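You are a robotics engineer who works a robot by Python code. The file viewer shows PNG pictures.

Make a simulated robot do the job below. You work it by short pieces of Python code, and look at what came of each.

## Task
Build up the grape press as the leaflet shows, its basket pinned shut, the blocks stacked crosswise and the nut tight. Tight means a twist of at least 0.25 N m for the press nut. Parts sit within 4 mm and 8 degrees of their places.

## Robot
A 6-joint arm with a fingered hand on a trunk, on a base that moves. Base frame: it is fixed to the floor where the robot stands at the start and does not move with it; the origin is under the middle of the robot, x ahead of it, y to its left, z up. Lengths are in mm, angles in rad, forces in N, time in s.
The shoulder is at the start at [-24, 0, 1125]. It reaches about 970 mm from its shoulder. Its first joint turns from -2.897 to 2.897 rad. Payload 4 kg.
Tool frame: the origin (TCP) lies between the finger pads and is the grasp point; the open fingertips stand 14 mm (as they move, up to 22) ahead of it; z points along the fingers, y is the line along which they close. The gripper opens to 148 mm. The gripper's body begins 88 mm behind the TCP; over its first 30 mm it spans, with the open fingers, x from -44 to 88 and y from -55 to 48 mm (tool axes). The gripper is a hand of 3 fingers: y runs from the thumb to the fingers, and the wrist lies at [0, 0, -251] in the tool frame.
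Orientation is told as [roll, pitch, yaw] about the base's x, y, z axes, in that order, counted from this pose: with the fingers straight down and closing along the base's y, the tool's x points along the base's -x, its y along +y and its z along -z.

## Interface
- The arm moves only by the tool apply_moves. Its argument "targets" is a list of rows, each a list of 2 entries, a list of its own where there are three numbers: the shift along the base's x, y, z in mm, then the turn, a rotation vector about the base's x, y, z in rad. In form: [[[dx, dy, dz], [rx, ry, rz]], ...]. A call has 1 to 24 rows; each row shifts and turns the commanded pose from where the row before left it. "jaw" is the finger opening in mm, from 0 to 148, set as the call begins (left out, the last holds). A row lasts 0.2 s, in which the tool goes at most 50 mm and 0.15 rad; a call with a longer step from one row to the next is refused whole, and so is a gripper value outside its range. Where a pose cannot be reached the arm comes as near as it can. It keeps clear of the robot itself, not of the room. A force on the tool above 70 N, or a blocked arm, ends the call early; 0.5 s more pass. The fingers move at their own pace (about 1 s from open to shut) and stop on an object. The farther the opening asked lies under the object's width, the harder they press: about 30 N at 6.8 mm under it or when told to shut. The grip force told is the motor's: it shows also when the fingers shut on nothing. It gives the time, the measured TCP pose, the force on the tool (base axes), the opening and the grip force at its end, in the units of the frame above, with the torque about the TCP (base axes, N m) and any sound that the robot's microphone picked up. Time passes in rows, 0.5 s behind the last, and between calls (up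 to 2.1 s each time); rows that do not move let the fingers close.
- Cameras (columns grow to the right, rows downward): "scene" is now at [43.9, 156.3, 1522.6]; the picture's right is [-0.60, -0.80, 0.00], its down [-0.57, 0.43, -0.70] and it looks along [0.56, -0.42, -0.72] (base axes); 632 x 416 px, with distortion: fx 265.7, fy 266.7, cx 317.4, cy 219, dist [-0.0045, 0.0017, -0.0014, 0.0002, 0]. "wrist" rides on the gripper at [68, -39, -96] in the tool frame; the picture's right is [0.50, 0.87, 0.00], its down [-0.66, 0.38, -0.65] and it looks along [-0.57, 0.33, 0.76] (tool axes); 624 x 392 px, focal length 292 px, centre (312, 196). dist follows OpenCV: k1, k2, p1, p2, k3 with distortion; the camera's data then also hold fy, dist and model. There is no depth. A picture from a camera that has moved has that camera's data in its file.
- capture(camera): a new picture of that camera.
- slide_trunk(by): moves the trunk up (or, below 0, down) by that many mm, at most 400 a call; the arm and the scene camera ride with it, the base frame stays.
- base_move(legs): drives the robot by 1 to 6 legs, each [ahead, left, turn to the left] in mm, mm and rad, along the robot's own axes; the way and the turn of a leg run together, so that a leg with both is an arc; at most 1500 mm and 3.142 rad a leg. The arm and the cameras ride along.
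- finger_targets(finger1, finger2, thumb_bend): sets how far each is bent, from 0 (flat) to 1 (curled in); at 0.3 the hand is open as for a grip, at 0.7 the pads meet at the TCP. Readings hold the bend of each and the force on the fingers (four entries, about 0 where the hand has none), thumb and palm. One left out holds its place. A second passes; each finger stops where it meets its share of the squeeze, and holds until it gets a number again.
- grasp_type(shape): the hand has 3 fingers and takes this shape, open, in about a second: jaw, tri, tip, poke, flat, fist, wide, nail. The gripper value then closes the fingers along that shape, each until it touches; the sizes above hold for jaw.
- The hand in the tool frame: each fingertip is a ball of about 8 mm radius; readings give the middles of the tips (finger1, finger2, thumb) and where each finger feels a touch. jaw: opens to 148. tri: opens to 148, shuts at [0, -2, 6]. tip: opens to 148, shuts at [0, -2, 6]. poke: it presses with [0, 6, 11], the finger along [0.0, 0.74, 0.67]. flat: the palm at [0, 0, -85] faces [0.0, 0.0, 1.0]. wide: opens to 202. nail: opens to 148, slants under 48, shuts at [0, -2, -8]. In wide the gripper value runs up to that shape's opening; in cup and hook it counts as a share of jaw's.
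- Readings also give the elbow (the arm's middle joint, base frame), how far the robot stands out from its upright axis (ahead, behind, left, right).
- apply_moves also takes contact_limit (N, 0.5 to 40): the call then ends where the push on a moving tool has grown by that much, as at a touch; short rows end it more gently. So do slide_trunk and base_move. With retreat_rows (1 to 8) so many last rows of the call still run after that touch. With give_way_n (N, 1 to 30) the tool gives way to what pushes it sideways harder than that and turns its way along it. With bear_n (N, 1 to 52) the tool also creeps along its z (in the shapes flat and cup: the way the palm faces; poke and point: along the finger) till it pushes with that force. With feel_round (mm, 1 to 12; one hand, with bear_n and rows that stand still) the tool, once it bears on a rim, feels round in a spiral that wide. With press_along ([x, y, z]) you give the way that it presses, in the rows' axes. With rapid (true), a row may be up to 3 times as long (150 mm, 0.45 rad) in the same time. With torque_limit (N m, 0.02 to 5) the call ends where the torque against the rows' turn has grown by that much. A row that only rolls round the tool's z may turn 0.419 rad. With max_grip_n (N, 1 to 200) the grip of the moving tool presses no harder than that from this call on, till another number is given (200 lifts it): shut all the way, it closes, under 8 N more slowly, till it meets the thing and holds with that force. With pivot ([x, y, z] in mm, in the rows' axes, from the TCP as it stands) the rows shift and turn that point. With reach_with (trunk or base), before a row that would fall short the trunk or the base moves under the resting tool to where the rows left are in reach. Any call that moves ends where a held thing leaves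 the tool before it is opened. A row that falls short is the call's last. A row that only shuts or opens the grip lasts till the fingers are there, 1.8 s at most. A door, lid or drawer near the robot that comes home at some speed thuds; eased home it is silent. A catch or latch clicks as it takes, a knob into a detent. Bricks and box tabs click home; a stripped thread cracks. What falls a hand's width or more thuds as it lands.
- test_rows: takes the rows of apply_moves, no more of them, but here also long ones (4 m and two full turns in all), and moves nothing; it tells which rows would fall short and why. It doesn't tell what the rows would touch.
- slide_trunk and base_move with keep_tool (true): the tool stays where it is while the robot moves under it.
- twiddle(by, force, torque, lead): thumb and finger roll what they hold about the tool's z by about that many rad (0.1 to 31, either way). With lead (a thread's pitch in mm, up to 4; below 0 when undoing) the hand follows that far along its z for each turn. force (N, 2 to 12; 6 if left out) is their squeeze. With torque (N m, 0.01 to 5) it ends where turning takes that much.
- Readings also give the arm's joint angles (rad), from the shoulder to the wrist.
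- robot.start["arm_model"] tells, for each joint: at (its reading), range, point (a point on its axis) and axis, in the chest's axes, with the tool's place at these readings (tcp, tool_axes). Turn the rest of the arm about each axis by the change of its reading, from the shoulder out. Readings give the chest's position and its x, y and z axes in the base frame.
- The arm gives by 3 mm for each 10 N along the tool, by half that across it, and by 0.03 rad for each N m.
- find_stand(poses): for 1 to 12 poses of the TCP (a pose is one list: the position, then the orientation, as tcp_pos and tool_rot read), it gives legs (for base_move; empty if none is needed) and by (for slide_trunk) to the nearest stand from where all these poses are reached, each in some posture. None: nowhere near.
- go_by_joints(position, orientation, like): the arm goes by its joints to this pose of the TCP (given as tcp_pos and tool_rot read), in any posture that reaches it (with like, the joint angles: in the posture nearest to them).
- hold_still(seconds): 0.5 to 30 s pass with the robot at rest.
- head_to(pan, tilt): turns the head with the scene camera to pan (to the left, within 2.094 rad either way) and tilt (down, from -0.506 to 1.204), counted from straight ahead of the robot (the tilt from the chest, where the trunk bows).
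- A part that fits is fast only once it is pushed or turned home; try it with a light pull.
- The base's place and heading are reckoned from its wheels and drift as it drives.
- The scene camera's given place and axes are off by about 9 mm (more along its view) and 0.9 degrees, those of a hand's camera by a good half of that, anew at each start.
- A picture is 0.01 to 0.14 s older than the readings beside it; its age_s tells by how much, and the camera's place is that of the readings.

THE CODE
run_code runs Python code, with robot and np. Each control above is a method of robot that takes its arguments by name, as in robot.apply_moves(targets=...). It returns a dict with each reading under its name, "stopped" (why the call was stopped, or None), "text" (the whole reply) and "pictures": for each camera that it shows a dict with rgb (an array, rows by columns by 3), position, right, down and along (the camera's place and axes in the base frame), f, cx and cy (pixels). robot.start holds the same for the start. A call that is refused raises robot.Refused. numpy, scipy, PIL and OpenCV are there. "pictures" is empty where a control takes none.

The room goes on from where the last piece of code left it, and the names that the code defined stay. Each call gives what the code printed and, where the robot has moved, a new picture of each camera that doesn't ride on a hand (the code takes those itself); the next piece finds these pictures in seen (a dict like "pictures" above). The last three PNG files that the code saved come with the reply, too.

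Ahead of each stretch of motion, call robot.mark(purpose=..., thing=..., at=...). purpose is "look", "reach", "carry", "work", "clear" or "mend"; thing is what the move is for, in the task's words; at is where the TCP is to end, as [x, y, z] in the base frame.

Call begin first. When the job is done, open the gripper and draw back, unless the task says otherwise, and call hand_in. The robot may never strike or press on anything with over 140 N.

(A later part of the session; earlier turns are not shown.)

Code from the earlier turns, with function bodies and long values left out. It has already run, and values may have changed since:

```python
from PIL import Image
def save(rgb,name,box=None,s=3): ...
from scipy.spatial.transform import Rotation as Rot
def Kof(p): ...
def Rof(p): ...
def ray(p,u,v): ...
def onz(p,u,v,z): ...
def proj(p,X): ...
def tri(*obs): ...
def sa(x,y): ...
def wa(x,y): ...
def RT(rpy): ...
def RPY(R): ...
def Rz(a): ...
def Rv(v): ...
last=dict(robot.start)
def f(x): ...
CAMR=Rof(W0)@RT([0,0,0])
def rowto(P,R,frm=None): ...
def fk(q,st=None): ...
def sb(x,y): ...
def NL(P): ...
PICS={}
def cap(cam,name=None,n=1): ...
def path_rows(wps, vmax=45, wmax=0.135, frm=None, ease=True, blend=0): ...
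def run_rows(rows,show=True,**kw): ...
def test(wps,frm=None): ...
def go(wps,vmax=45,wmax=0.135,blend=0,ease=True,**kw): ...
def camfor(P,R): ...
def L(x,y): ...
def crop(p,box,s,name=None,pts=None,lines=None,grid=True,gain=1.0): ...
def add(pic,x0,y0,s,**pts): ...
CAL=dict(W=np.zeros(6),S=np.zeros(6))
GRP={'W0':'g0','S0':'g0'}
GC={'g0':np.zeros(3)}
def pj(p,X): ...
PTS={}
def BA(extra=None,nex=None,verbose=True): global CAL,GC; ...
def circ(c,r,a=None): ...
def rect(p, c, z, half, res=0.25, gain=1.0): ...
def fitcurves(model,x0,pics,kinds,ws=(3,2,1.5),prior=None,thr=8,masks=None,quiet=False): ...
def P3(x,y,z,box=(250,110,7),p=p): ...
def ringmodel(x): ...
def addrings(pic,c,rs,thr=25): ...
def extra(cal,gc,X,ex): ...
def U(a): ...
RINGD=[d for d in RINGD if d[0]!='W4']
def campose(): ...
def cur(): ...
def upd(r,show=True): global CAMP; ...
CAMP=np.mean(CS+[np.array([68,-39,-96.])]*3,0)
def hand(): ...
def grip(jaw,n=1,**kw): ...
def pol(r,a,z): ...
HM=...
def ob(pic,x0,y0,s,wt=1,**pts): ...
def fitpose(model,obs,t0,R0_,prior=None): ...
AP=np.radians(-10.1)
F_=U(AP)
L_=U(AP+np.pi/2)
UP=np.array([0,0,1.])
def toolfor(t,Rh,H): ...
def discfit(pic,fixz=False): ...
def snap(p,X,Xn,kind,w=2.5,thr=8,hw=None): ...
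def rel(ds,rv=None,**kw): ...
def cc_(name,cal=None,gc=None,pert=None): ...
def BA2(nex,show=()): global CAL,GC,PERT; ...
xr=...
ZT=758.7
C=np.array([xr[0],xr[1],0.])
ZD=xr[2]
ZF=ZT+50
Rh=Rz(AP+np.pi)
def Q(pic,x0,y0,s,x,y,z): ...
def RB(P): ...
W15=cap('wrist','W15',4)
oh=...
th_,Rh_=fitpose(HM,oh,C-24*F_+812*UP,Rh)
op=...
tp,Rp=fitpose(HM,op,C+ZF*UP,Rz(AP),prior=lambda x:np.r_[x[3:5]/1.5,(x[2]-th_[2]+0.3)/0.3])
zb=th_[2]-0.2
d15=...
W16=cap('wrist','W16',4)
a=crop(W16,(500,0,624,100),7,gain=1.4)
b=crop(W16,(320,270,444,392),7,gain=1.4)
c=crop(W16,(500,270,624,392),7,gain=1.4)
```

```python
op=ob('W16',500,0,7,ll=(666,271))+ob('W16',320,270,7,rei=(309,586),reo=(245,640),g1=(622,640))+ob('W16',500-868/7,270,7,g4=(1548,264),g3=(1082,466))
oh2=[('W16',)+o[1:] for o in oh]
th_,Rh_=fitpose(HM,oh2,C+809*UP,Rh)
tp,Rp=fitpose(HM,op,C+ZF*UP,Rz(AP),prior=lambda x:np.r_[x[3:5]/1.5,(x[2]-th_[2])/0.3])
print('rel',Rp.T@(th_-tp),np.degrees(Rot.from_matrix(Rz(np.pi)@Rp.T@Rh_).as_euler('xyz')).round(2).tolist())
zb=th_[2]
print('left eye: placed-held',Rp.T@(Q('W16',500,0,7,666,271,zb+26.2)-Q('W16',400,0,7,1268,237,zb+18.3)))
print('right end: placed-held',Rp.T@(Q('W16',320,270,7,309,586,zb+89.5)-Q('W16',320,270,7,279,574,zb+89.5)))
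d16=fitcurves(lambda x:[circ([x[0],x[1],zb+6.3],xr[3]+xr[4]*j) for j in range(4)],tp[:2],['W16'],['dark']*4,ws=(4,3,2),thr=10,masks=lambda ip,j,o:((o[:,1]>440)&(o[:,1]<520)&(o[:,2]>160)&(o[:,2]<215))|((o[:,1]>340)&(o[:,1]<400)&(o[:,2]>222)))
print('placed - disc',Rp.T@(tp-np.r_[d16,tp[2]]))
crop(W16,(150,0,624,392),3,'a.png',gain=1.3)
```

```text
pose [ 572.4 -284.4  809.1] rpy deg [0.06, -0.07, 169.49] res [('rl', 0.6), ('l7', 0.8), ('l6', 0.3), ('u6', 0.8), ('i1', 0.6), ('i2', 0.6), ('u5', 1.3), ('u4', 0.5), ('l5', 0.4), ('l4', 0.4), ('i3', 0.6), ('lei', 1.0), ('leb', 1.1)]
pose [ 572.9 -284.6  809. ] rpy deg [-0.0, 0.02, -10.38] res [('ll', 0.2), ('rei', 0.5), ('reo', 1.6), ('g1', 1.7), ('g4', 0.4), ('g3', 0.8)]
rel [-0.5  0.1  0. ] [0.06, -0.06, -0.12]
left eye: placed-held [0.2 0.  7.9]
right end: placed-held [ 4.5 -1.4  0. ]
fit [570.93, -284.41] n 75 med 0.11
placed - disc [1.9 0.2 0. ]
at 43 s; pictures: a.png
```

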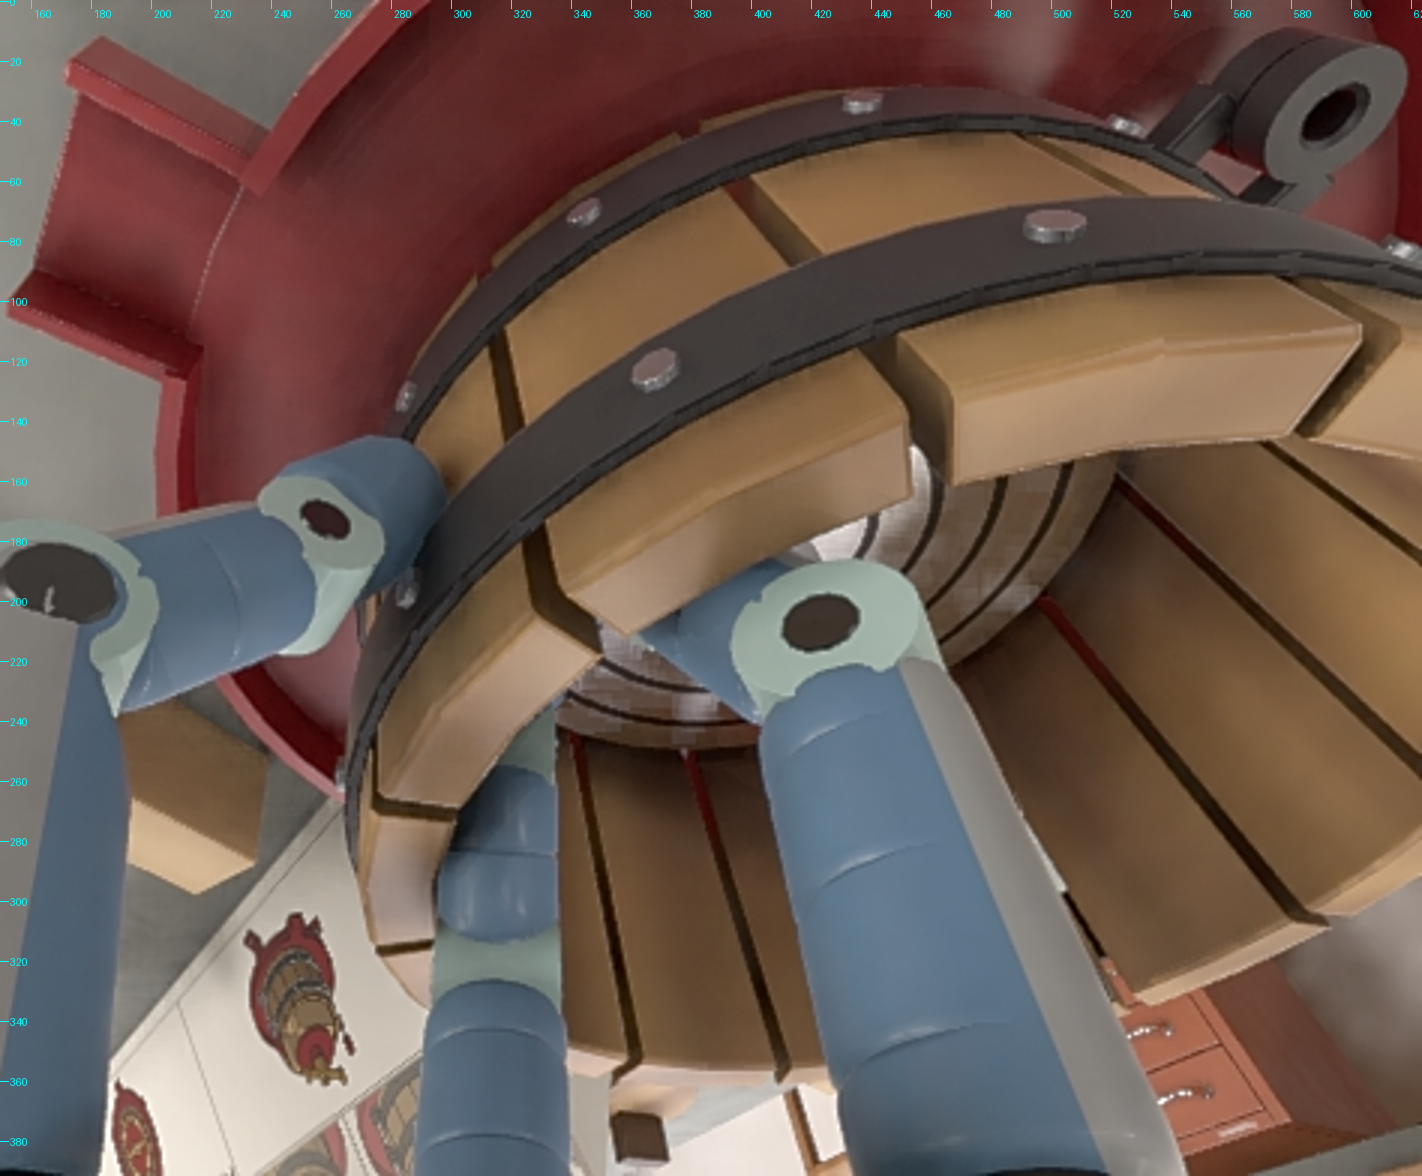

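```python
def camtool():
    c=CAL['W'];M=CAMR;pos=CAMP+M.T@c[3:];M=Rv(c[:3]/1000)@M
    return dict(position=pos,right=M[0],down=M[1],along=M[2],f=292.,cx=312.,cy=196.)
CT=camtool();print(CT['position'])
def onplane(u,v,n,d):
    o,r=ray(CT,u,v);return o+r*(d-o@n)/(r@n)
r1=np.array([np.cos(np.pi/6),np.sin(np.pi/6),0]);n1=np.array([0.5,-0.866,0])
for g,mid,dist,out in [(148,(546.5,186.5),(524.5,105.3),(600,190)),(56,(498.7,187.5),(425.6,138.5),(544,187)),(14,(423.5,206.7),None,(459,205))]:
    for hw in (10.5,):
        a=onplane(*mid,n1,hw);o_=onplane(*out,n1,hw);s=f'gap {g} mid r {a@r1:.1f} z {a[2]:.1f} outer r {o_@r1:.1f}'
        if dist: b=onplane(*dist,n1,hw-1);s+=f' dist r {b@r1:.1f} z {b[2]:.1f}'
        print(s)
rt=np.array([0,-1.,0]);nt=np.array([1.,0,0])
for g,mid,dist in [(148,(77,185.5),(96.3,106.2)),(56,(109.5,185.8),(209.3,152.8)),(14,(170,194),(258,173))]:
    a=onplane(*mid,nt,10.5);b=onplane(*dist,nt,9.5);print('thumb',g,a,b)
for u,v in [(167,391),(23,391),(458,391),(596,391)]:
    print(onplane(u,v,nt,10),onplane(u,v,n1,10)@r1,onplane(u,v,n1,10)[2])
```

```text
[ 72.  -41.7 -97.6]
gap 148 mid r 66.4 z -46.4 outer r 73.1 dist r 78.1 z -13.9
gap 56 mid r 58.5 z -41.8 outer r 65.9 dist r 49.9 z -8.8
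gap 14 mid r 40.7 z -39.1 outer r 48.7
thumb 148 [ 10.5 -67.  -46.7] [  9.5 -78.8 -15.7]
thumb 56 [ 10.5 -61.9 -43.5] [  9.5 -45.4 -14.4]
thumb 14 [ 10.5 -49.5 -39.1] [  9.5 -28.  -13.8]
[ 10.  -34.4 -81.5] -41.803463672040515 -70.83151298369177
[ 10.  -53.3 -84.2] -134.6923571648709 -57.92737639188149
[ 10.   41.4 -70.7] 34.17589313986814 -81.38657464490572
[ 10.  128.6 -58.2] 52.415609015469016 -83.92043823401963
at 43 s; pictures: none, as the robot has not moved
```

```python
def fingerpts(rt):
    xs=[8,15.4,36,82];rk=np.interp(rt,xs,[40.7,49.5,60,66.5]);zk=np.interp(rt,xs,[-39,-39.5,-42.5,-46.5]);rd=np.interp(rt,xs,[21,28,47,78.5])
    return [(40,-98,10),(rk,zk,9.5),(rd,-13.3,8.5),(rt,5.3,8)]
FD=[np.array([0.866,0.5,0]),np.array([-0.866,0.5,0]),np.array([0,-1.,0])]
def handspheres(rts):
    S=[]
    for d,rt in zip(FD,rts):
        f=fingerpts(rt)
        for a,b,n_ in zip(f[:-1],f[1:],(12,8,5)):
            for t in np.linspace(0,1,n_):
                q=np.array(a)*(1-t)+np.array(b)*t;S.append([*(d*q[0]+[0,0,q[1]]),q[2]])
    for z in np.arange(-92,-137,-6.):
        for a in np.linspace(0,2*np.pi,40,endpoint=False): S.append([41*np.cos(a),45*np.sin(a),z,4])
    for rr in (10,20,30):
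        for a in np.linspace(0,2*np.pi,16,endpoint=False): S.append([rr*np.cos(a),rr*np.sin(a),-91,5])
    for z in np.arange(-150,-231,-16.): S.append([0,0,z,45])
    S+= [[0,0,-251,62],[76,-44,-108,22],[58,-33,-118,12],[70,-40,-135,14]]
    return np.array(S)
def shoulder():
    Cx=np.array(last['chest axes']).T;return np.array(last['chest position'])+Cx@np.array([30,0,0.]),Cx[:,2]
def armspheres(P,R,sh=None):
    s,zc=sh or shoulder();w_=P-251*R[:,2];d=w_-s;D=np.linalg.norm(d);u=d/D;v=zc-u*(u@zc);v/=np.linalg.norm(v)
    D=min(D,723);a=(376**2-348**2+D*D)/(2*D);el=s+u*a+v*np.sqrt(max(376**2-a*a,0))
    return np.array([[*(el*(1-t)+w_*t),68] for t in np.linspace(0,1,12)]+[[*(s*(1-t)+el*t),75] for t in np.linspace(0.3,1,8)]),np.linalg.norm(d)
def world(S,P,R): return np.c_[S[:,:3]@R.T+P,S[:,3]]
def d_seg(W,a,b,r):
    a=np.array(a,float);d=np.array(b)-a;t=np.clip((W[:,:3]-a)@d/(d@d),0,1);return np.linalg.norm(W[:,:3]-a-t[:,None]*d,axis=1)-W[:,3]-r
def d_box(W,c,R,h):
    q=np.abs((W[:,:3]-c)@R)-h;return np.linalg.norm(np.maximum(q,0),axis=1)+np.minimum(q.max(1),0)-W[:,3]
def d_ring(W,c,r0,r1,z0,z1):
    rr=np.hypot(W[:,0]-c[0],W[:,1]-c[1]);q=np.c_[np.abs(rr-(r0+r1)/2)-(r1-r0)/2,np.abs(W[:,2]-(z0+z1)/2)-(z1-z0)/2]
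    return np.linalg.norm(np.maximum(q,0),axis=1)+np.minimum(q.max(1),0)-W[:,3]
OFF=np.array([571.2,-284.0,0])-C;print('odometry offset',OFF)
C=np.array([571.2,-284.0,0]);CB=C+1.7*F_
le=PTS['LBR']-PTS['LBL'];le[2]=0;LW=np.linalg.norm(le);le/=LW;lu=PTS['LTL']-PTS['LBL'];lu-=le*(lu@le);LH=np.linalg.norm(lu);lu/=LH
LR=np.c_[le,lu,np.cross(le,lu)];LC=PTS['LBL']+OFF+le*LW/2+lu*LH/2
def clear(P,R,rts=(30,30,30),arm=True):
    W=world(handspheres(rts),np.array(P),R);A,D=armspheres(np.array(P),R)
    if arm: W=np.vstack([W,A])
    lb=np.cross(UP,le)
    return dict(leaf=d_box(W,LC,LR,[LW/2,LH/2,4]).min(),spindle=d_seg(W,C+815*UP,C+963*UP,8).min(),basket=d_ring(W,CB,80,95,809,899).min(),table=(W[:,2]-W[:,3]-ZT).min(),reach=D)
def chk(wps,rts=(30,30,30),**kw):
    P,R=cur();out={}
    for d,rv in path_rows(wps,15,0.05,ease=False,**kw):
        P=P+d;R=Rv(rv)@R;c=clear(P,R,rts)
        for k,v in c.items(): out.setdefault(k,[]).append(v)
    print({k:round(float(min(v))) for k,v in out.items()},'max reach',round(max(out['reach'])))
robot.mark(purpose='clear',thing='second basket half',at=(cur()[0]+[0,0,70]).tolist())
grip(38)
P,R=cur();Rpin=RT([0,0,-1.25]);G=PTS['p1t']+OFF;print(G)
wps=[(P+[-2,0,70],R),(P+[20,-15,128],RT([0.04,0,-1.6])),([730,-370,1000],RT([0,0,-1.35])),([785,-460,965],Rpin),([G[0],G[1],925],Rpin)]
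chk(wps,(27,27,27),blend=30)
```

```text
odometry offset [-2.1  0.4  0. ]
t 44.3 stop None | pos [492.3, -269.4, 869.8] rot [0.087, 0.013, -1.734] F [0.2, 0.0, -0.2] M [0.04, 0.06, -0.03] gap 37.8 ff 0.0 q [-0.712, 0.396, 0.0, 2.327, -0.497, 0.278, 1.185]
    ['mean force: [0.27, -0.21, 0.05]', 'touch: [[45.9, 17.9, -27.3], -, -]', "joints allow a turn about the tool's z of: [1.745, -4.189]"]
tips [[24.4, 14.2, 5.6], [-23.0, 14.5, 6.0], [0.0, -27.4, 6.3]] forces [1.1, 0.2, 0.1, 0.1, 0.1, 0.0] bend [0.59, 0.6, 0.6]
[ 792.2 -500.9  873.9]
{'leaf': 47, 'spindle': 16, 'basket': 0, 'table': 111, 'reach': 355} max reach 628
at 44 s; pictures: scene
```

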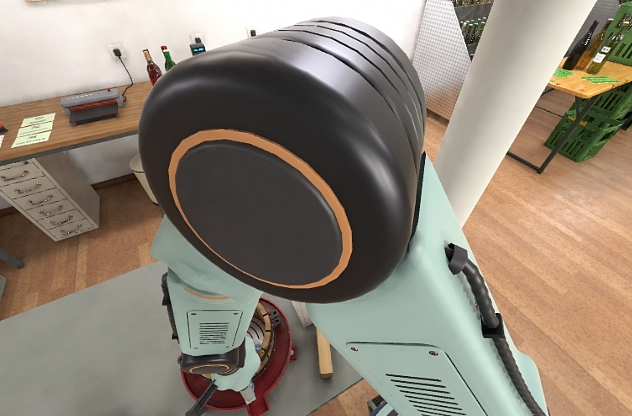

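```python
wps[0]=(P+[2,0,70],R)
robot.mark(purpose='reach',thing='pin',at=[G[0],G[1],868])
go(wps,blend=14,jaw=40);hand()
W17=cap('wrist','W17',4);S17=cap('scene','S17',3);crop(W17,(0,0,624,392),2.5,'a.png',gain=1.2)
```

```text
t 47.6 stop None | pos [791.8, -498.5, 925.0] rot [-0.002, -0.003, -1.244] F [-0.4, -0.2, -0.8] M [0.0, 0.03, 0.01] gap 38.9 ff 0.1 q [-0.094, 0.761, 0.0, 1.251, -0.019, 0.997, -0.382]
    ["joints allow a turn about the tool's z of: [3.316, -2.618]"]
tips [[24.4, 14.2, 5.6], [-24.1, 13.1, 5.5], [0.2, -29.0, 6.5]] forces [0.0, 0.0, 0.1, 0.1, 0.0, 0.0] bend [0.59, 0.6, 0.59]
at 48 s; pictures: scene, a.png
```

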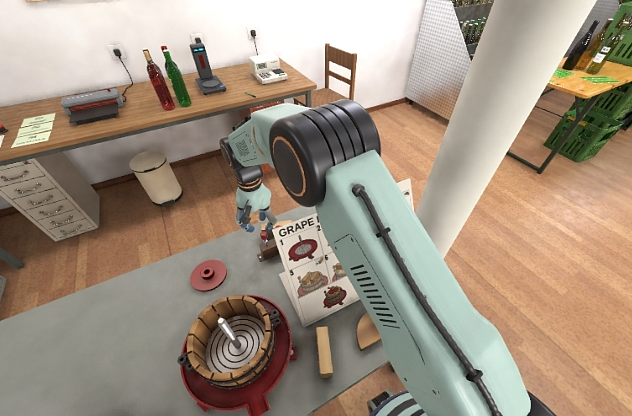

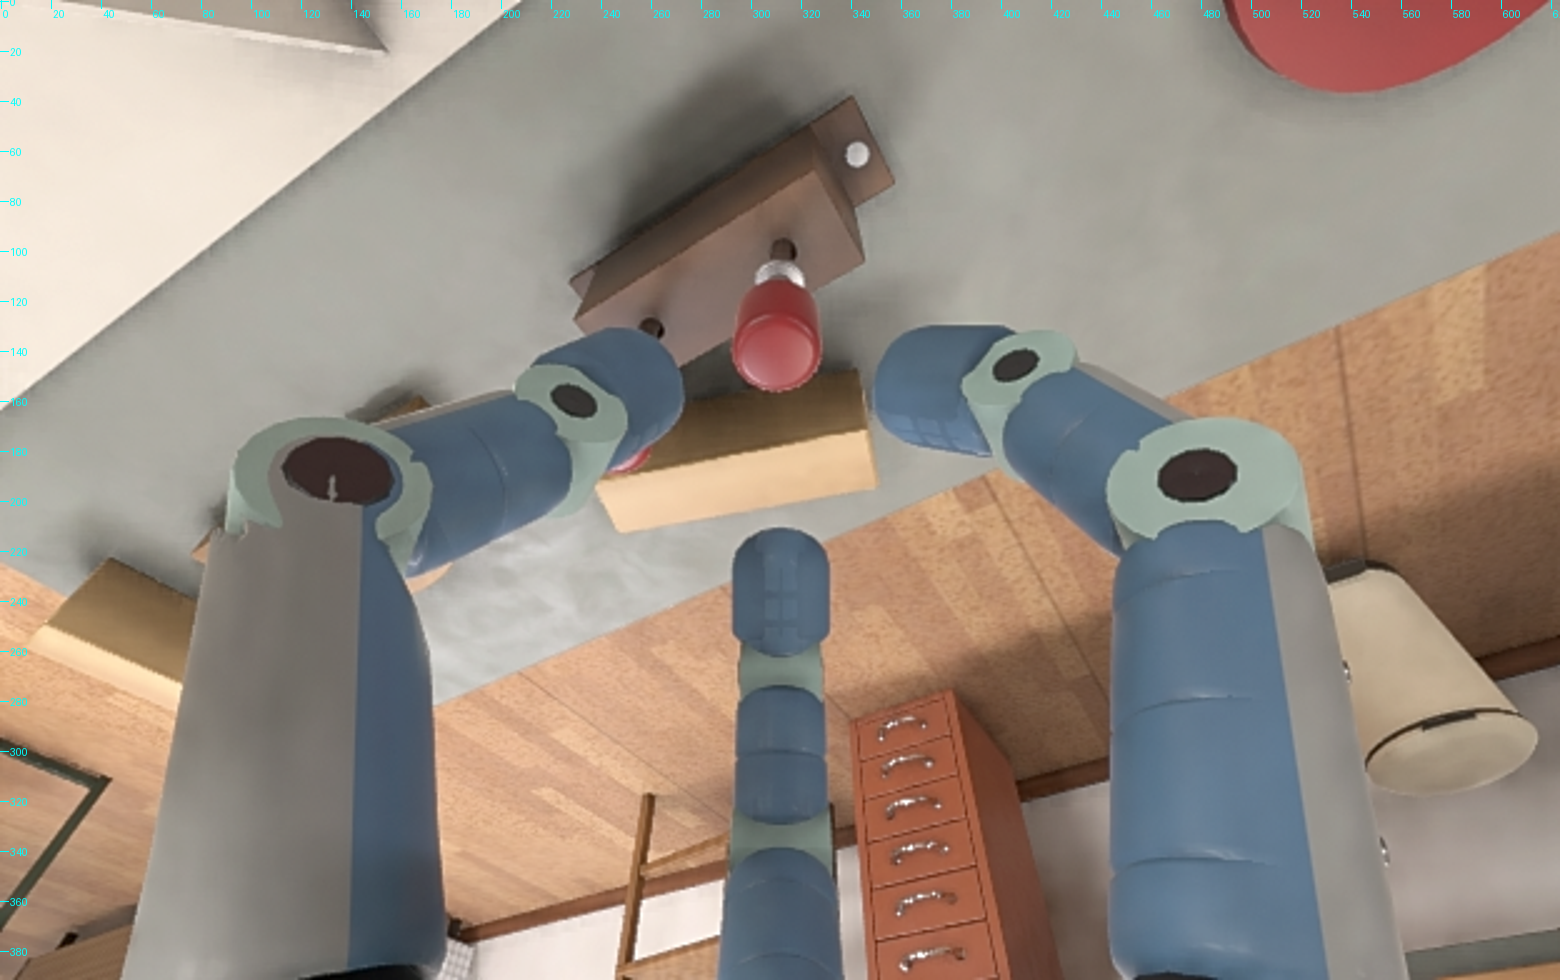

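```python
crop(W17,(210,20,380,225),7,'a.png',gain=1.3)
crop(S17,(165,220,400,416),6,'b.png',gain=1.3)
crop(W17,(0,140,200,300),6,'c.png',gain=1.3)
```

```text
at 48 s; pictures: a.png, b.png, c.png
```

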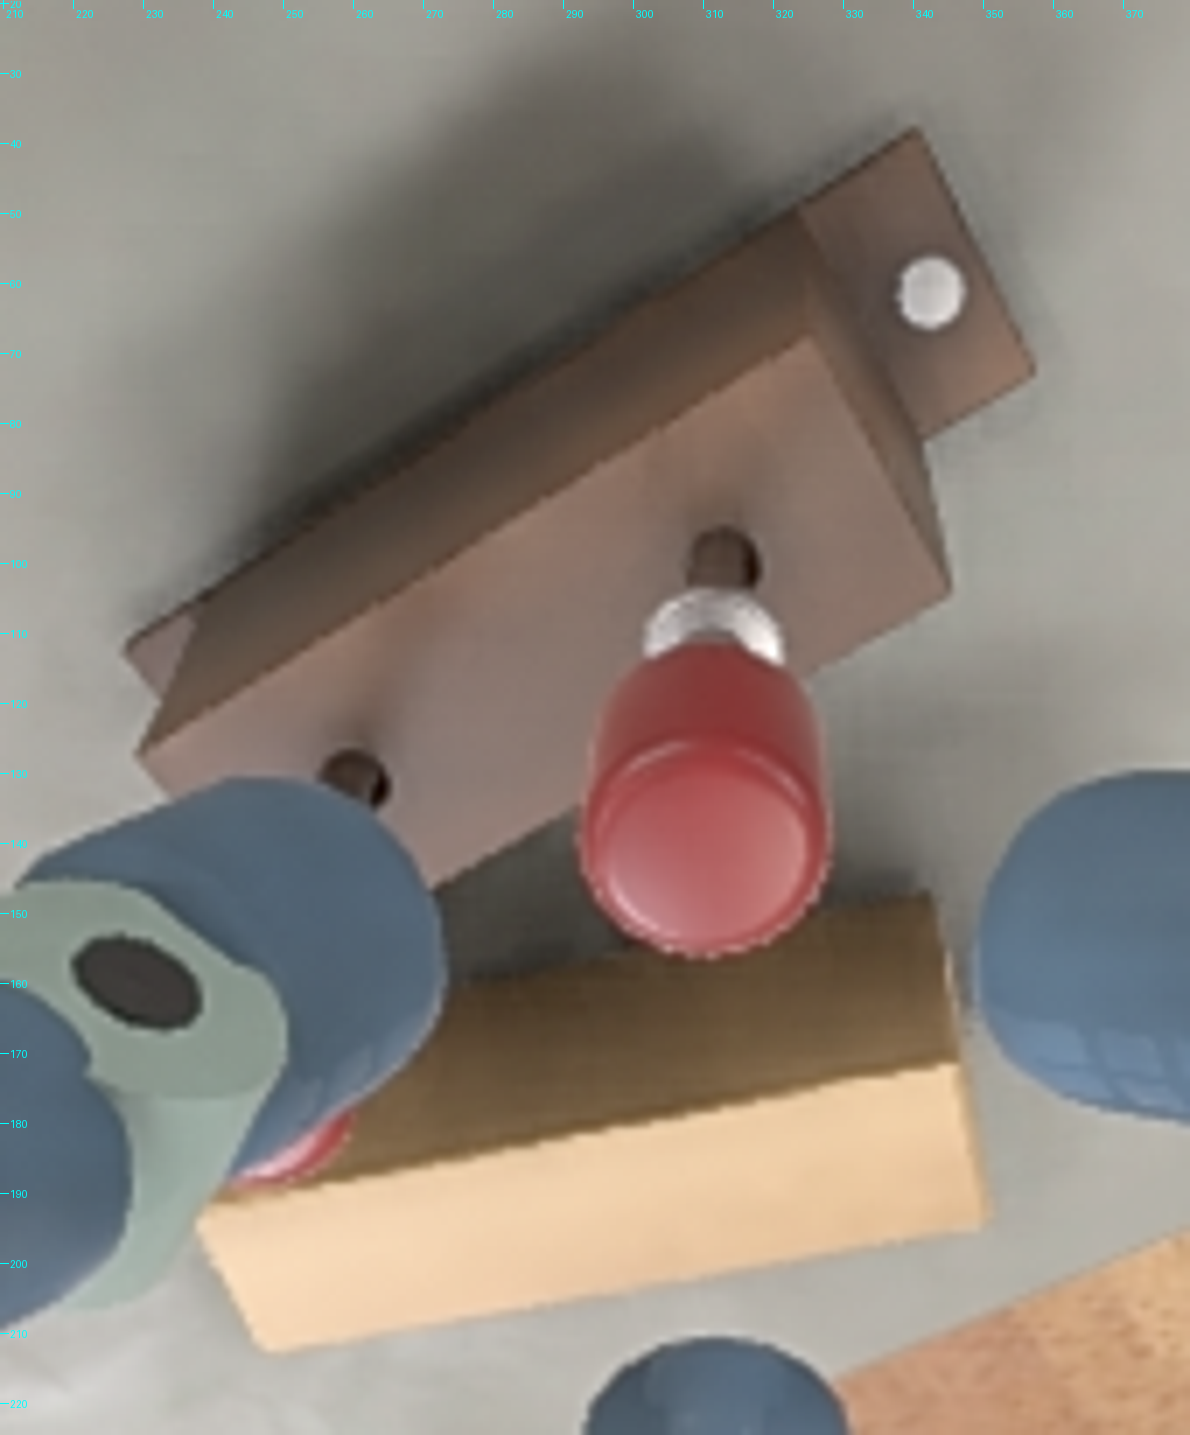

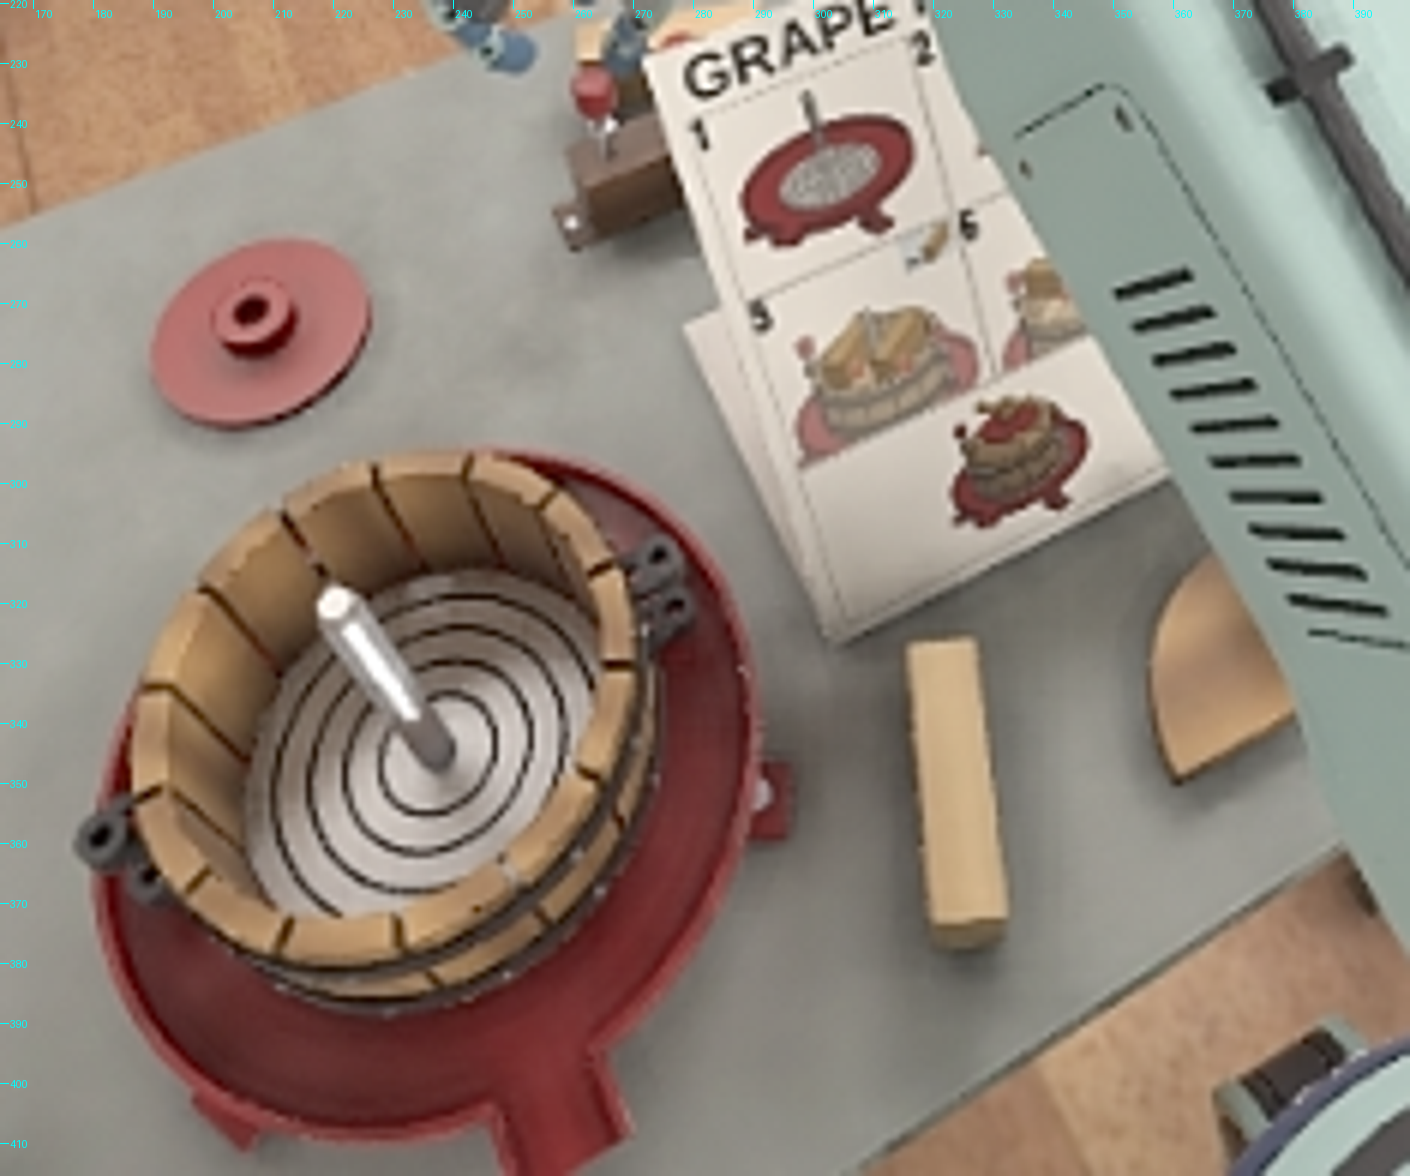

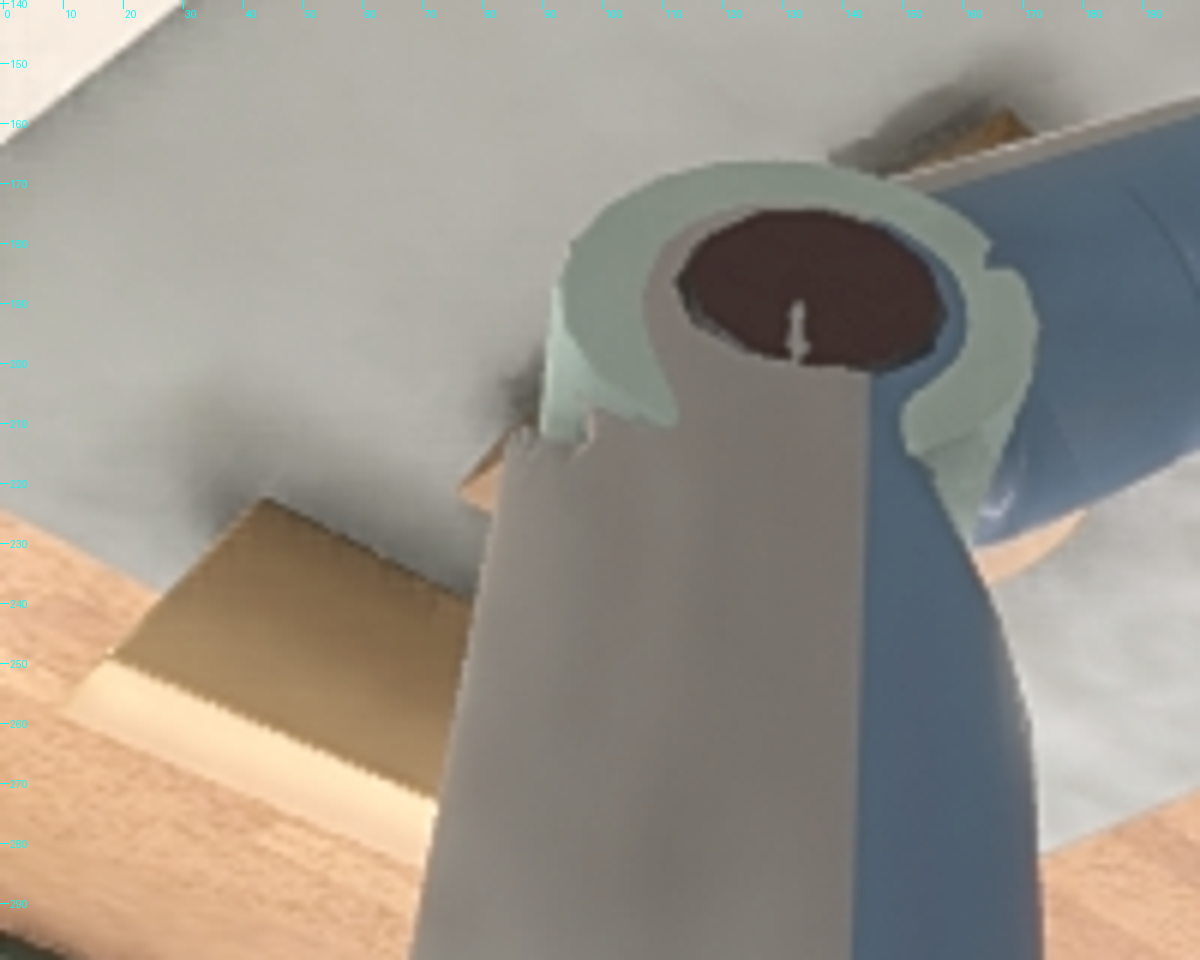

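```python
for k in list(PICS):
    if k not in GRP and int(k[1:])<=12: GRP[k]='g1'
GC['g1']=np.array([-2.,0.4,0]);GC['g0']=GC['g0']+GC['g1']
add('W17',210,20,7,screw=(931,292),ht1=(806,336),ht2=(952,590),p1h=(724,562),p2h=(354,784),p1t=(705,856),b3a=(957,1062),b3b=(990,1220),b3c=(195,1213),b3d=(268,1356),b3a0=(931,893))
add('S17',165,220,6,plate=(252,312),sptop=(338,605),screw=(571,223),p1t=(591,84),LTL=(642,58),LBL=(838,646),b2a=(907,644),b2b=(975,639),b2c=(1006,918),b2d=(931,923),eL=(100,838),eR=(657,555),eR2=(673,606))
add('W13',320,180,5,sptop=(1281,976))
p=cc_('S17')
for j in range(4): RINGD.append(('S17',j,snap(p,circ([C[0],C[1],ZD],xr[3]+xr[4]*j),None,'dark',1.5,25)))
for pic in ['W15','W16']:
    p=cc_(pic)
    for j in range(4):
        o=snap(p,circ([570.9,-284,ZD],xr[3]+xr[4]*j),None,'dark',2.5,10)
        if len(o): o=o[((o[:,1]>440)&(o[:,1]<520)&(o[:,2]>160)&(o[:,2]<215))|((o[:,1]>340)&(o[:,1]<400)&(o[:,2]>222))]
        if len(o): RINGD.append((pic,j,o))
xr=BA2(xr,['sptop','h2eb','b3a0','b3a','b3b','b3c','b3d','p1h','p2h','p1c','p1t','ht1','plate','nut','LTL','LBL','b2a','b2b','b2c','b2d'])
print();print('eyes',Q('S17',165,220,6,100,838,ZF+76.3),Q('S17',165,220,6,657,555,ZF+76.3),Q('S17',165,220,6,673,606,ZF+26.2))
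```

```text
W [-6.9  3.1 -0.4  0.8 -1.3 -4.7] +- [0.9 1.1 1.  0.6 1.4 1.6] S [-23.9  -4.3 -20.    0.4  -1.7  14.4] +- [1.4 1.4 1.1 1.2 1.7 1.9] {'g0': array([ 0.3, -1.2, 13. ]), 'g1': array([-2.3, -0.3,  6.3])} ring [ 571.4 -284.4  816.5   23.5   14. ] [0.6 0.6 2.1 0.  0. ]
S2 rms 0.33 None [('b1d', 1.1)]
W1 rms 0.34 [ 0.  -0.1  0.3 -0.1 -0.1  0. ] [('u5', 1.6)]
W2 rms 0.23 [-0.1  0.1  0.5 -0.3 -0.   0.2] []
W3 rms 0.19 [-0.3  0.4 -0.1  0.8 -0.8 -0.3] []
W0 rms 0.30 [ 0.1 -0.4  0.3  0.3 -0.  -0.5] []
S0 rms 0.19 None []
W4 rms 0.32 [ 0.7 -0.8 -0.1  1.5 -1.2  0.8] []
W5 rms 0.17 [ 0.4  0.2  0.1 -1.1 -0.   0.5] []
W7 rms 0.25 [-0.2 -0.4 -0.4 -0.4  0.9 -0.5] []
W10 rms 0.25 [-0.4  0.  -0.  -0.8  0.9  1.4] []
W8 rms 0.40 [-0.1  1.  -0.4  1.8  0.9 -0.4] [('ht1', 1.0)]
W9 rms 0.34 [-0.1  0.2  0.4 -0.   1.4  0.1] []
W17 rms 0.27 [ 0.2  0.3 -0.2  0.5 -0.8 -0.7] [('ht1', 1.1)]
S17 rms 0.26 None []
W13 rms 0.05 [-0.3 -0.5 -0.1 -0.1  0.1 -0.7] []
W15 [-0.  -0.2 -0.   0.  -0.3 -0.2]
W16 [ 0.1  0.1 -0.2  0.5 -0.3  0.2]
sptop [ 571.5 -284.5  970. ] | h2eb [688.2 -98.5 760.3] | b3a0 [ 870.7 -526.8  760.6] | b3a [ 870.7 -526.7  803.8] | b3b [ 895.2 -539.5  804. ] | b3c [ 820.1 -622.5  804.2] | b3d [ 844.9 -636.1  804.5] | p1h [ 796.8 -502.9  810.6] | p2h [ 788.4 -552.3  810.6] | p1c [ 796.  -503.   835.7] | p1t [ 794.9 -503.1  874.2] | ht1 [ 785.9 -480.9  809.8] | plate [ 847.1 -310.1  784.1] | nut [509.  -36.9 786. ] | LTL [ 665.9 -477.2 1026.7] | LBL [ 519.4 -447.2  766.1] | b2a [ 487.7 -466.2  803.7] | b2b [ 470.6 -490.   804.7] | b2c [ 380.2 -429.1  803.8] | b2d [ 397.1 -405.2  801.7] | 
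eyes [ 592.7 -177.8  885. ] [ 554.7 -391.3  885. ] [ 554.  -391.2  834.9]
at 48 s; pictures: none, as the robot has not moved
```

```python
ZT=760.2;ZF=ZT+50;ZD=xr[2];C=np.array([xr[0],xr[1],0]);CB=C+1.7*F_;LC=PTS['LBL']+le*LW/2+lu*LH/2
G=np.array([795.2,-503.1,868.])
go([(G,Rpin)],vmax=25)
grip(0,n=2,max_grip_n=18)
W18=cap('wrist','W18',3)
P,R=cur();print(P)
robot.mark(purpose='carry',thing='pin',at=[592,-178,920])
rel([[0.4,0,8],[0.3,0,14],[0,0,20],[0,0,20],[0,0,14],[0,0,6]]);hand()
W19=cap('wrist','W19',4);S19=cap('scene','S19',4)
a=crop(W18,(240,40,390,240),5,gain=1.3);b=crop(W19,(240,40,390,240),5,gain=1.3)
Image.fromarray(np.hstack([np.array(a),np.array(b)])).save('a.png');crop(S19,(220,170,300,270),10,'b.png')
```

```text
t 49.0 stop None | pos [794.4, -502.7, 867.0] rot [-0.001, 0.007, -1.247] F [0.0, -0.3, -0.8] M [-0.01, 0.01, 0.03] gap 38.9 ff 0.0 q [-0.082, 0.857, 0.0, 1.241, -0.003, 0.915, -0.401]
    ["joints allow a turn about the tool's z of: [3.316, -2.618]"]
t 50.7 stop None | pos [794.3, -502.7, 866.9] rot [0.001, 0.007, -1.247] F [-0.6, 0.8, 0.8] M [-0.01, 0.04, -0.01] gap 16.3 ff 18.2 q [-0.082, 0.857, 0.0, 1.243, -0.003, 0.913, -0.401]
    ['mean force: [-0.05, 0.17, 0.08]', 'touch: [[9.9, 5.9, 4.6], [-10.1, 6.0, 4.9], [0.1, -6.2, 5.2]]', "joints allow a turn about the tool's z of: [3.316, -2.618]"]
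tips [[15.4, 9.4, 4.5], [-13.6, 7.2, 4.8], [0.4, -12.0, 5.2]] forces [15.3, 16.4, 0.1, 0.0, 15.9, 0.0] bend [0.66, 0.66, 0.67]
[ 795.2 -503.2  867.4]
t 52.4 stop None | pos [794.4, -502.6, 949.4] rot [0.001, 0.007, -1.247] F [-0.2, 0.2, -0.3] M [-0.01, 0.01, 0.02] gap 16.3 ff 17.7 q [-0.084, 0.738, 0.0, 1.216, -0.003, 1.056, -0.4]
    ['touch: [[10.6, 7.4, 4.3], [-10.1, 6.0, 4.8], [0.7, -6.8, 4.8]]', "joints allow a turn about the tool's z of: [3.316, -2.618]"]
tips [[15.4, 9.4, 4.5], [-13.6, 7.2, 4.8], [0.4, -12.0, 5.2]] forces [15.4, 16.5, 0.1, 0.0, 15.7, 0.0] bend [0.66, 0.66, 0.67]
at 52 s; pictures: scene, a.png, b.png
```

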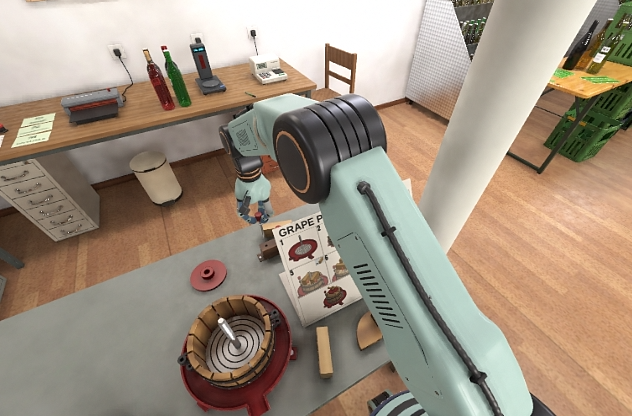

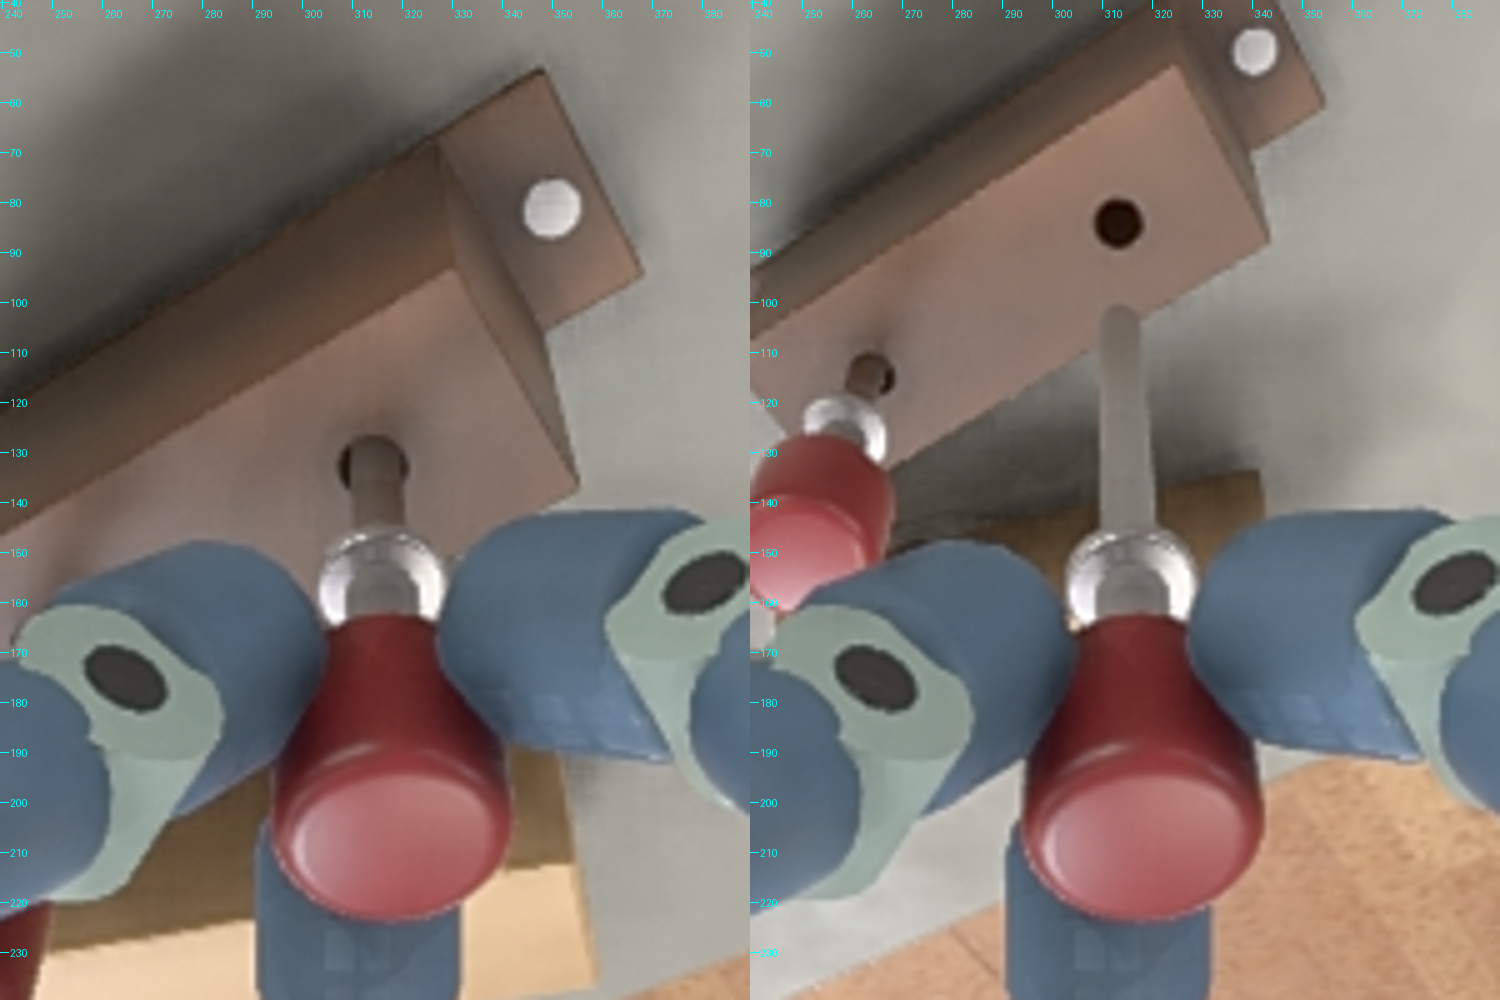

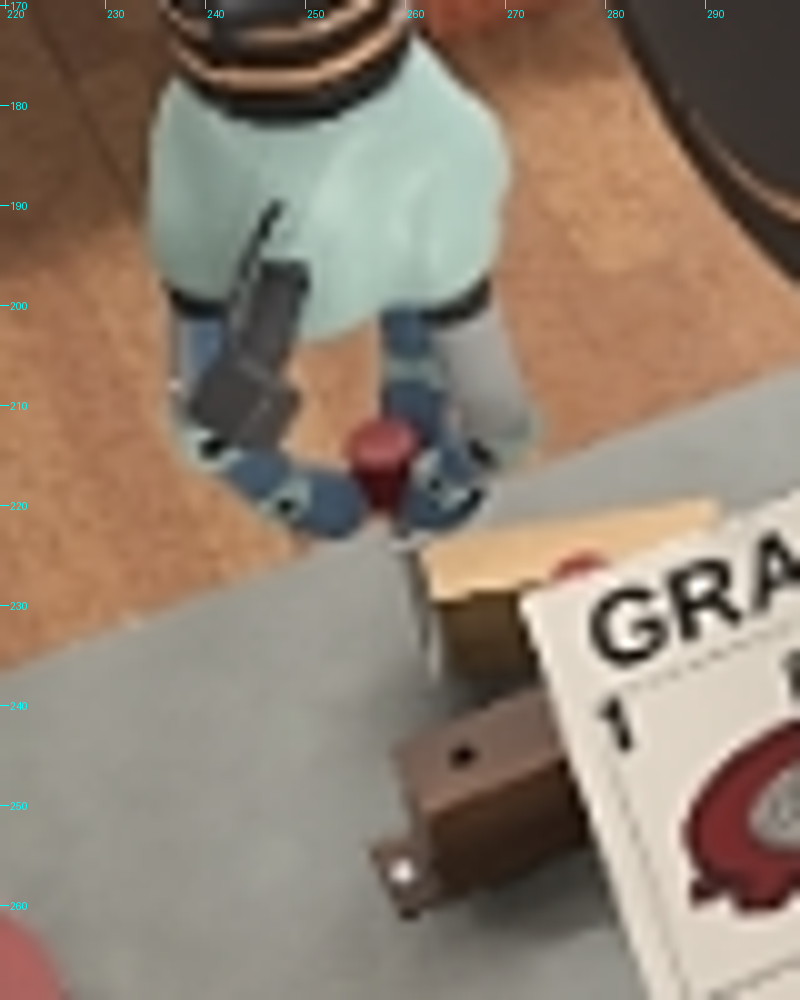

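```python
def toolof(pic):
    p=PICS[pic];R=Rof(p).T@CAMR;return np.array(p['position'])-R@CAMP,R
def intool(pic,X):
    P,R=toolof(pic);return R.T@(np.array(X)-P)
for k,a,z in [('screw',(552,208),PTS['screw'][2]),('ht1',(454,266),810.5),('ht2',(580,487),810.5),('hole',(373,465),810.6)]: print(k,Q('W18',240,40,5,*a,z),PTS.get(k))
for k,a,z in [('screw',(1255-750,50),PTS['screw'][2]),('hole',(1118-750,223),810.6),('ht2',(1270-750,240),810.5),('p2h',(870-750,378),810.6),('p2c',(845-750,436),835.7),('p2t',(802-750,558),874.2)]: print(k,Q('W19',240,40,5,*a,z),PTS.get(k))
A_=[intool('W18',Q('W18',240,40,5,*a,z)) for a,z in [((392,846),874.2),((382,592),835.7),((377,461),810.6)]];print(np.array(A_))
ax=A_[2]-A_[0];ax/=np.linalg.norm(ax);print(ax*100)
CT=camtool()
for L in (100,105,110,115): print(L,pj(CT,A_[0]+ax*L)[0],(240+371/5-.5,40+323/5-.5))
X,e=tri((cc_('W19'),240+371/5-.5,40+323/5-.5),(cc_('S19'),220+433/10-.5,170+675/10-.5));print('tip tri',intool('W19',X),e)
```

```text
screw [ 802.5 -474.6  764. ] [ 803.  -474.9  764. ]
ht1 [ 784.6 -480.4  810.5] [ 785.9 -480.9  809.8]
ht2 [ 815.3 -486.   810.5] [ 816.4 -486.6  809.3]
hole [ 796.6 -502.6  810.6] None
screw [ 802.2 -473.9  764. ] [ 803.  -474.9  764. ]
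hole [ 796.6 -502.2  810.6] None
ht2 [ 815.1 -485.5  810.5] [ 816.4 -486.6  809.3]
p2h [ 787.9 -551.7  810.6] [ 788.4 -552.3  810.6]
p2c [ 786.2 -551.1  835.7] None
p2t [ 785.1 -550.8  874.2] None
[[-1.7  3.8 -6.8]
 [-1.2  2.9 31.7]
 [ 0.3  1.5 56.9]]
[ 3.1 -3.6 99.9]
100 [313.8 103.9] (313.7, 104.1)
105 [313.7 100.6] (313.7, 104.1)
110 [313.6  97.5] (313.7, 104.1)
115 [313.4  94.5] (313.7, 104.1)
tip tri [ 2.8 -0.3 90. ] [0.4, 0.4]
at 52 s; pictures: none, as the robot has not moved
```

```python
def align(axis_tool,Rnom,target=(0,0,-1)):
    a=Rnom@(axis_tool/np.linalg.norm(axis_tool));t=np.array(target,float);v=np.cross(a,t)
    return Rv(v/np.linalg.norm(v)*np.arcsin(np.linalg.norm(v)))@Rnom if np.linalg.norm(v)>1e-9 else Rnom
def tipat(z,uv,ct=None):
    o,r=ray(ct or CT,*uv);return o+r*(z-o[2])/r[2]
tipuv=(313.7,104.1);tip=tipat(96,tipuv);top=np.array([-1.0,3.4,-6.8]);print(tip)
Rn=align(tip-top,RT([0,0,-1.25]))
EL=np.array([592.3,-178.0,ZF+76.3])
Ph=EL+[0,0,16]-Rn@tip
wps=[(cur()[0]+[-30,70,55],None),(Ph+[30,-45,22],Rn),(Ph,Rn)]
chk(wps,(16,16,16),blend=30)
go(wps,blend=14);hand()
W20=cap('wrist','W20',4);S20=cap('scene','S20',4)
crop(W20,(220,20,400,240),6,'a.png',gain=1.3);crop(S20,(130,290,260,416),8,'b.png',gain=1.3)
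```

```text
[ 0.2  0.8 96. ]
{'leaf': 49, 'spindle': 61, 'basket': 86, 'table': 184, 'reach': 514} max reach 631
t 55.3 stop None | pos [587.0, -178.2, 1000.4] rot [0.027, -0.018, -1.251] F [-1.0, 1.1, -0.1] M [0.0, 0.0, 0.02] gap 16.3 ff 18.4 q [-0.78, 0.386, 0.0, 1.777, -0.154, 0.869, 0.391]
    ['touch: [[9.0, 7.2, 5.2], [-9.8, 5.9, 5.1], [-0.2, -7.1, 4.8]]', "joints allow a turn about the tool's z of: [2.618, -3.316]"]
tips [[15.4, 9.4, 4.5], [-13.6, 7.2, 4.8], [0.4, -12.0, 5.2]] forces [16.0, 16.8, 0.0, 0.0, 14.3, 0.0] bend [0.66, 0.66, 0.67]
at 55 s; pictures: scene, a.png, b.png
```

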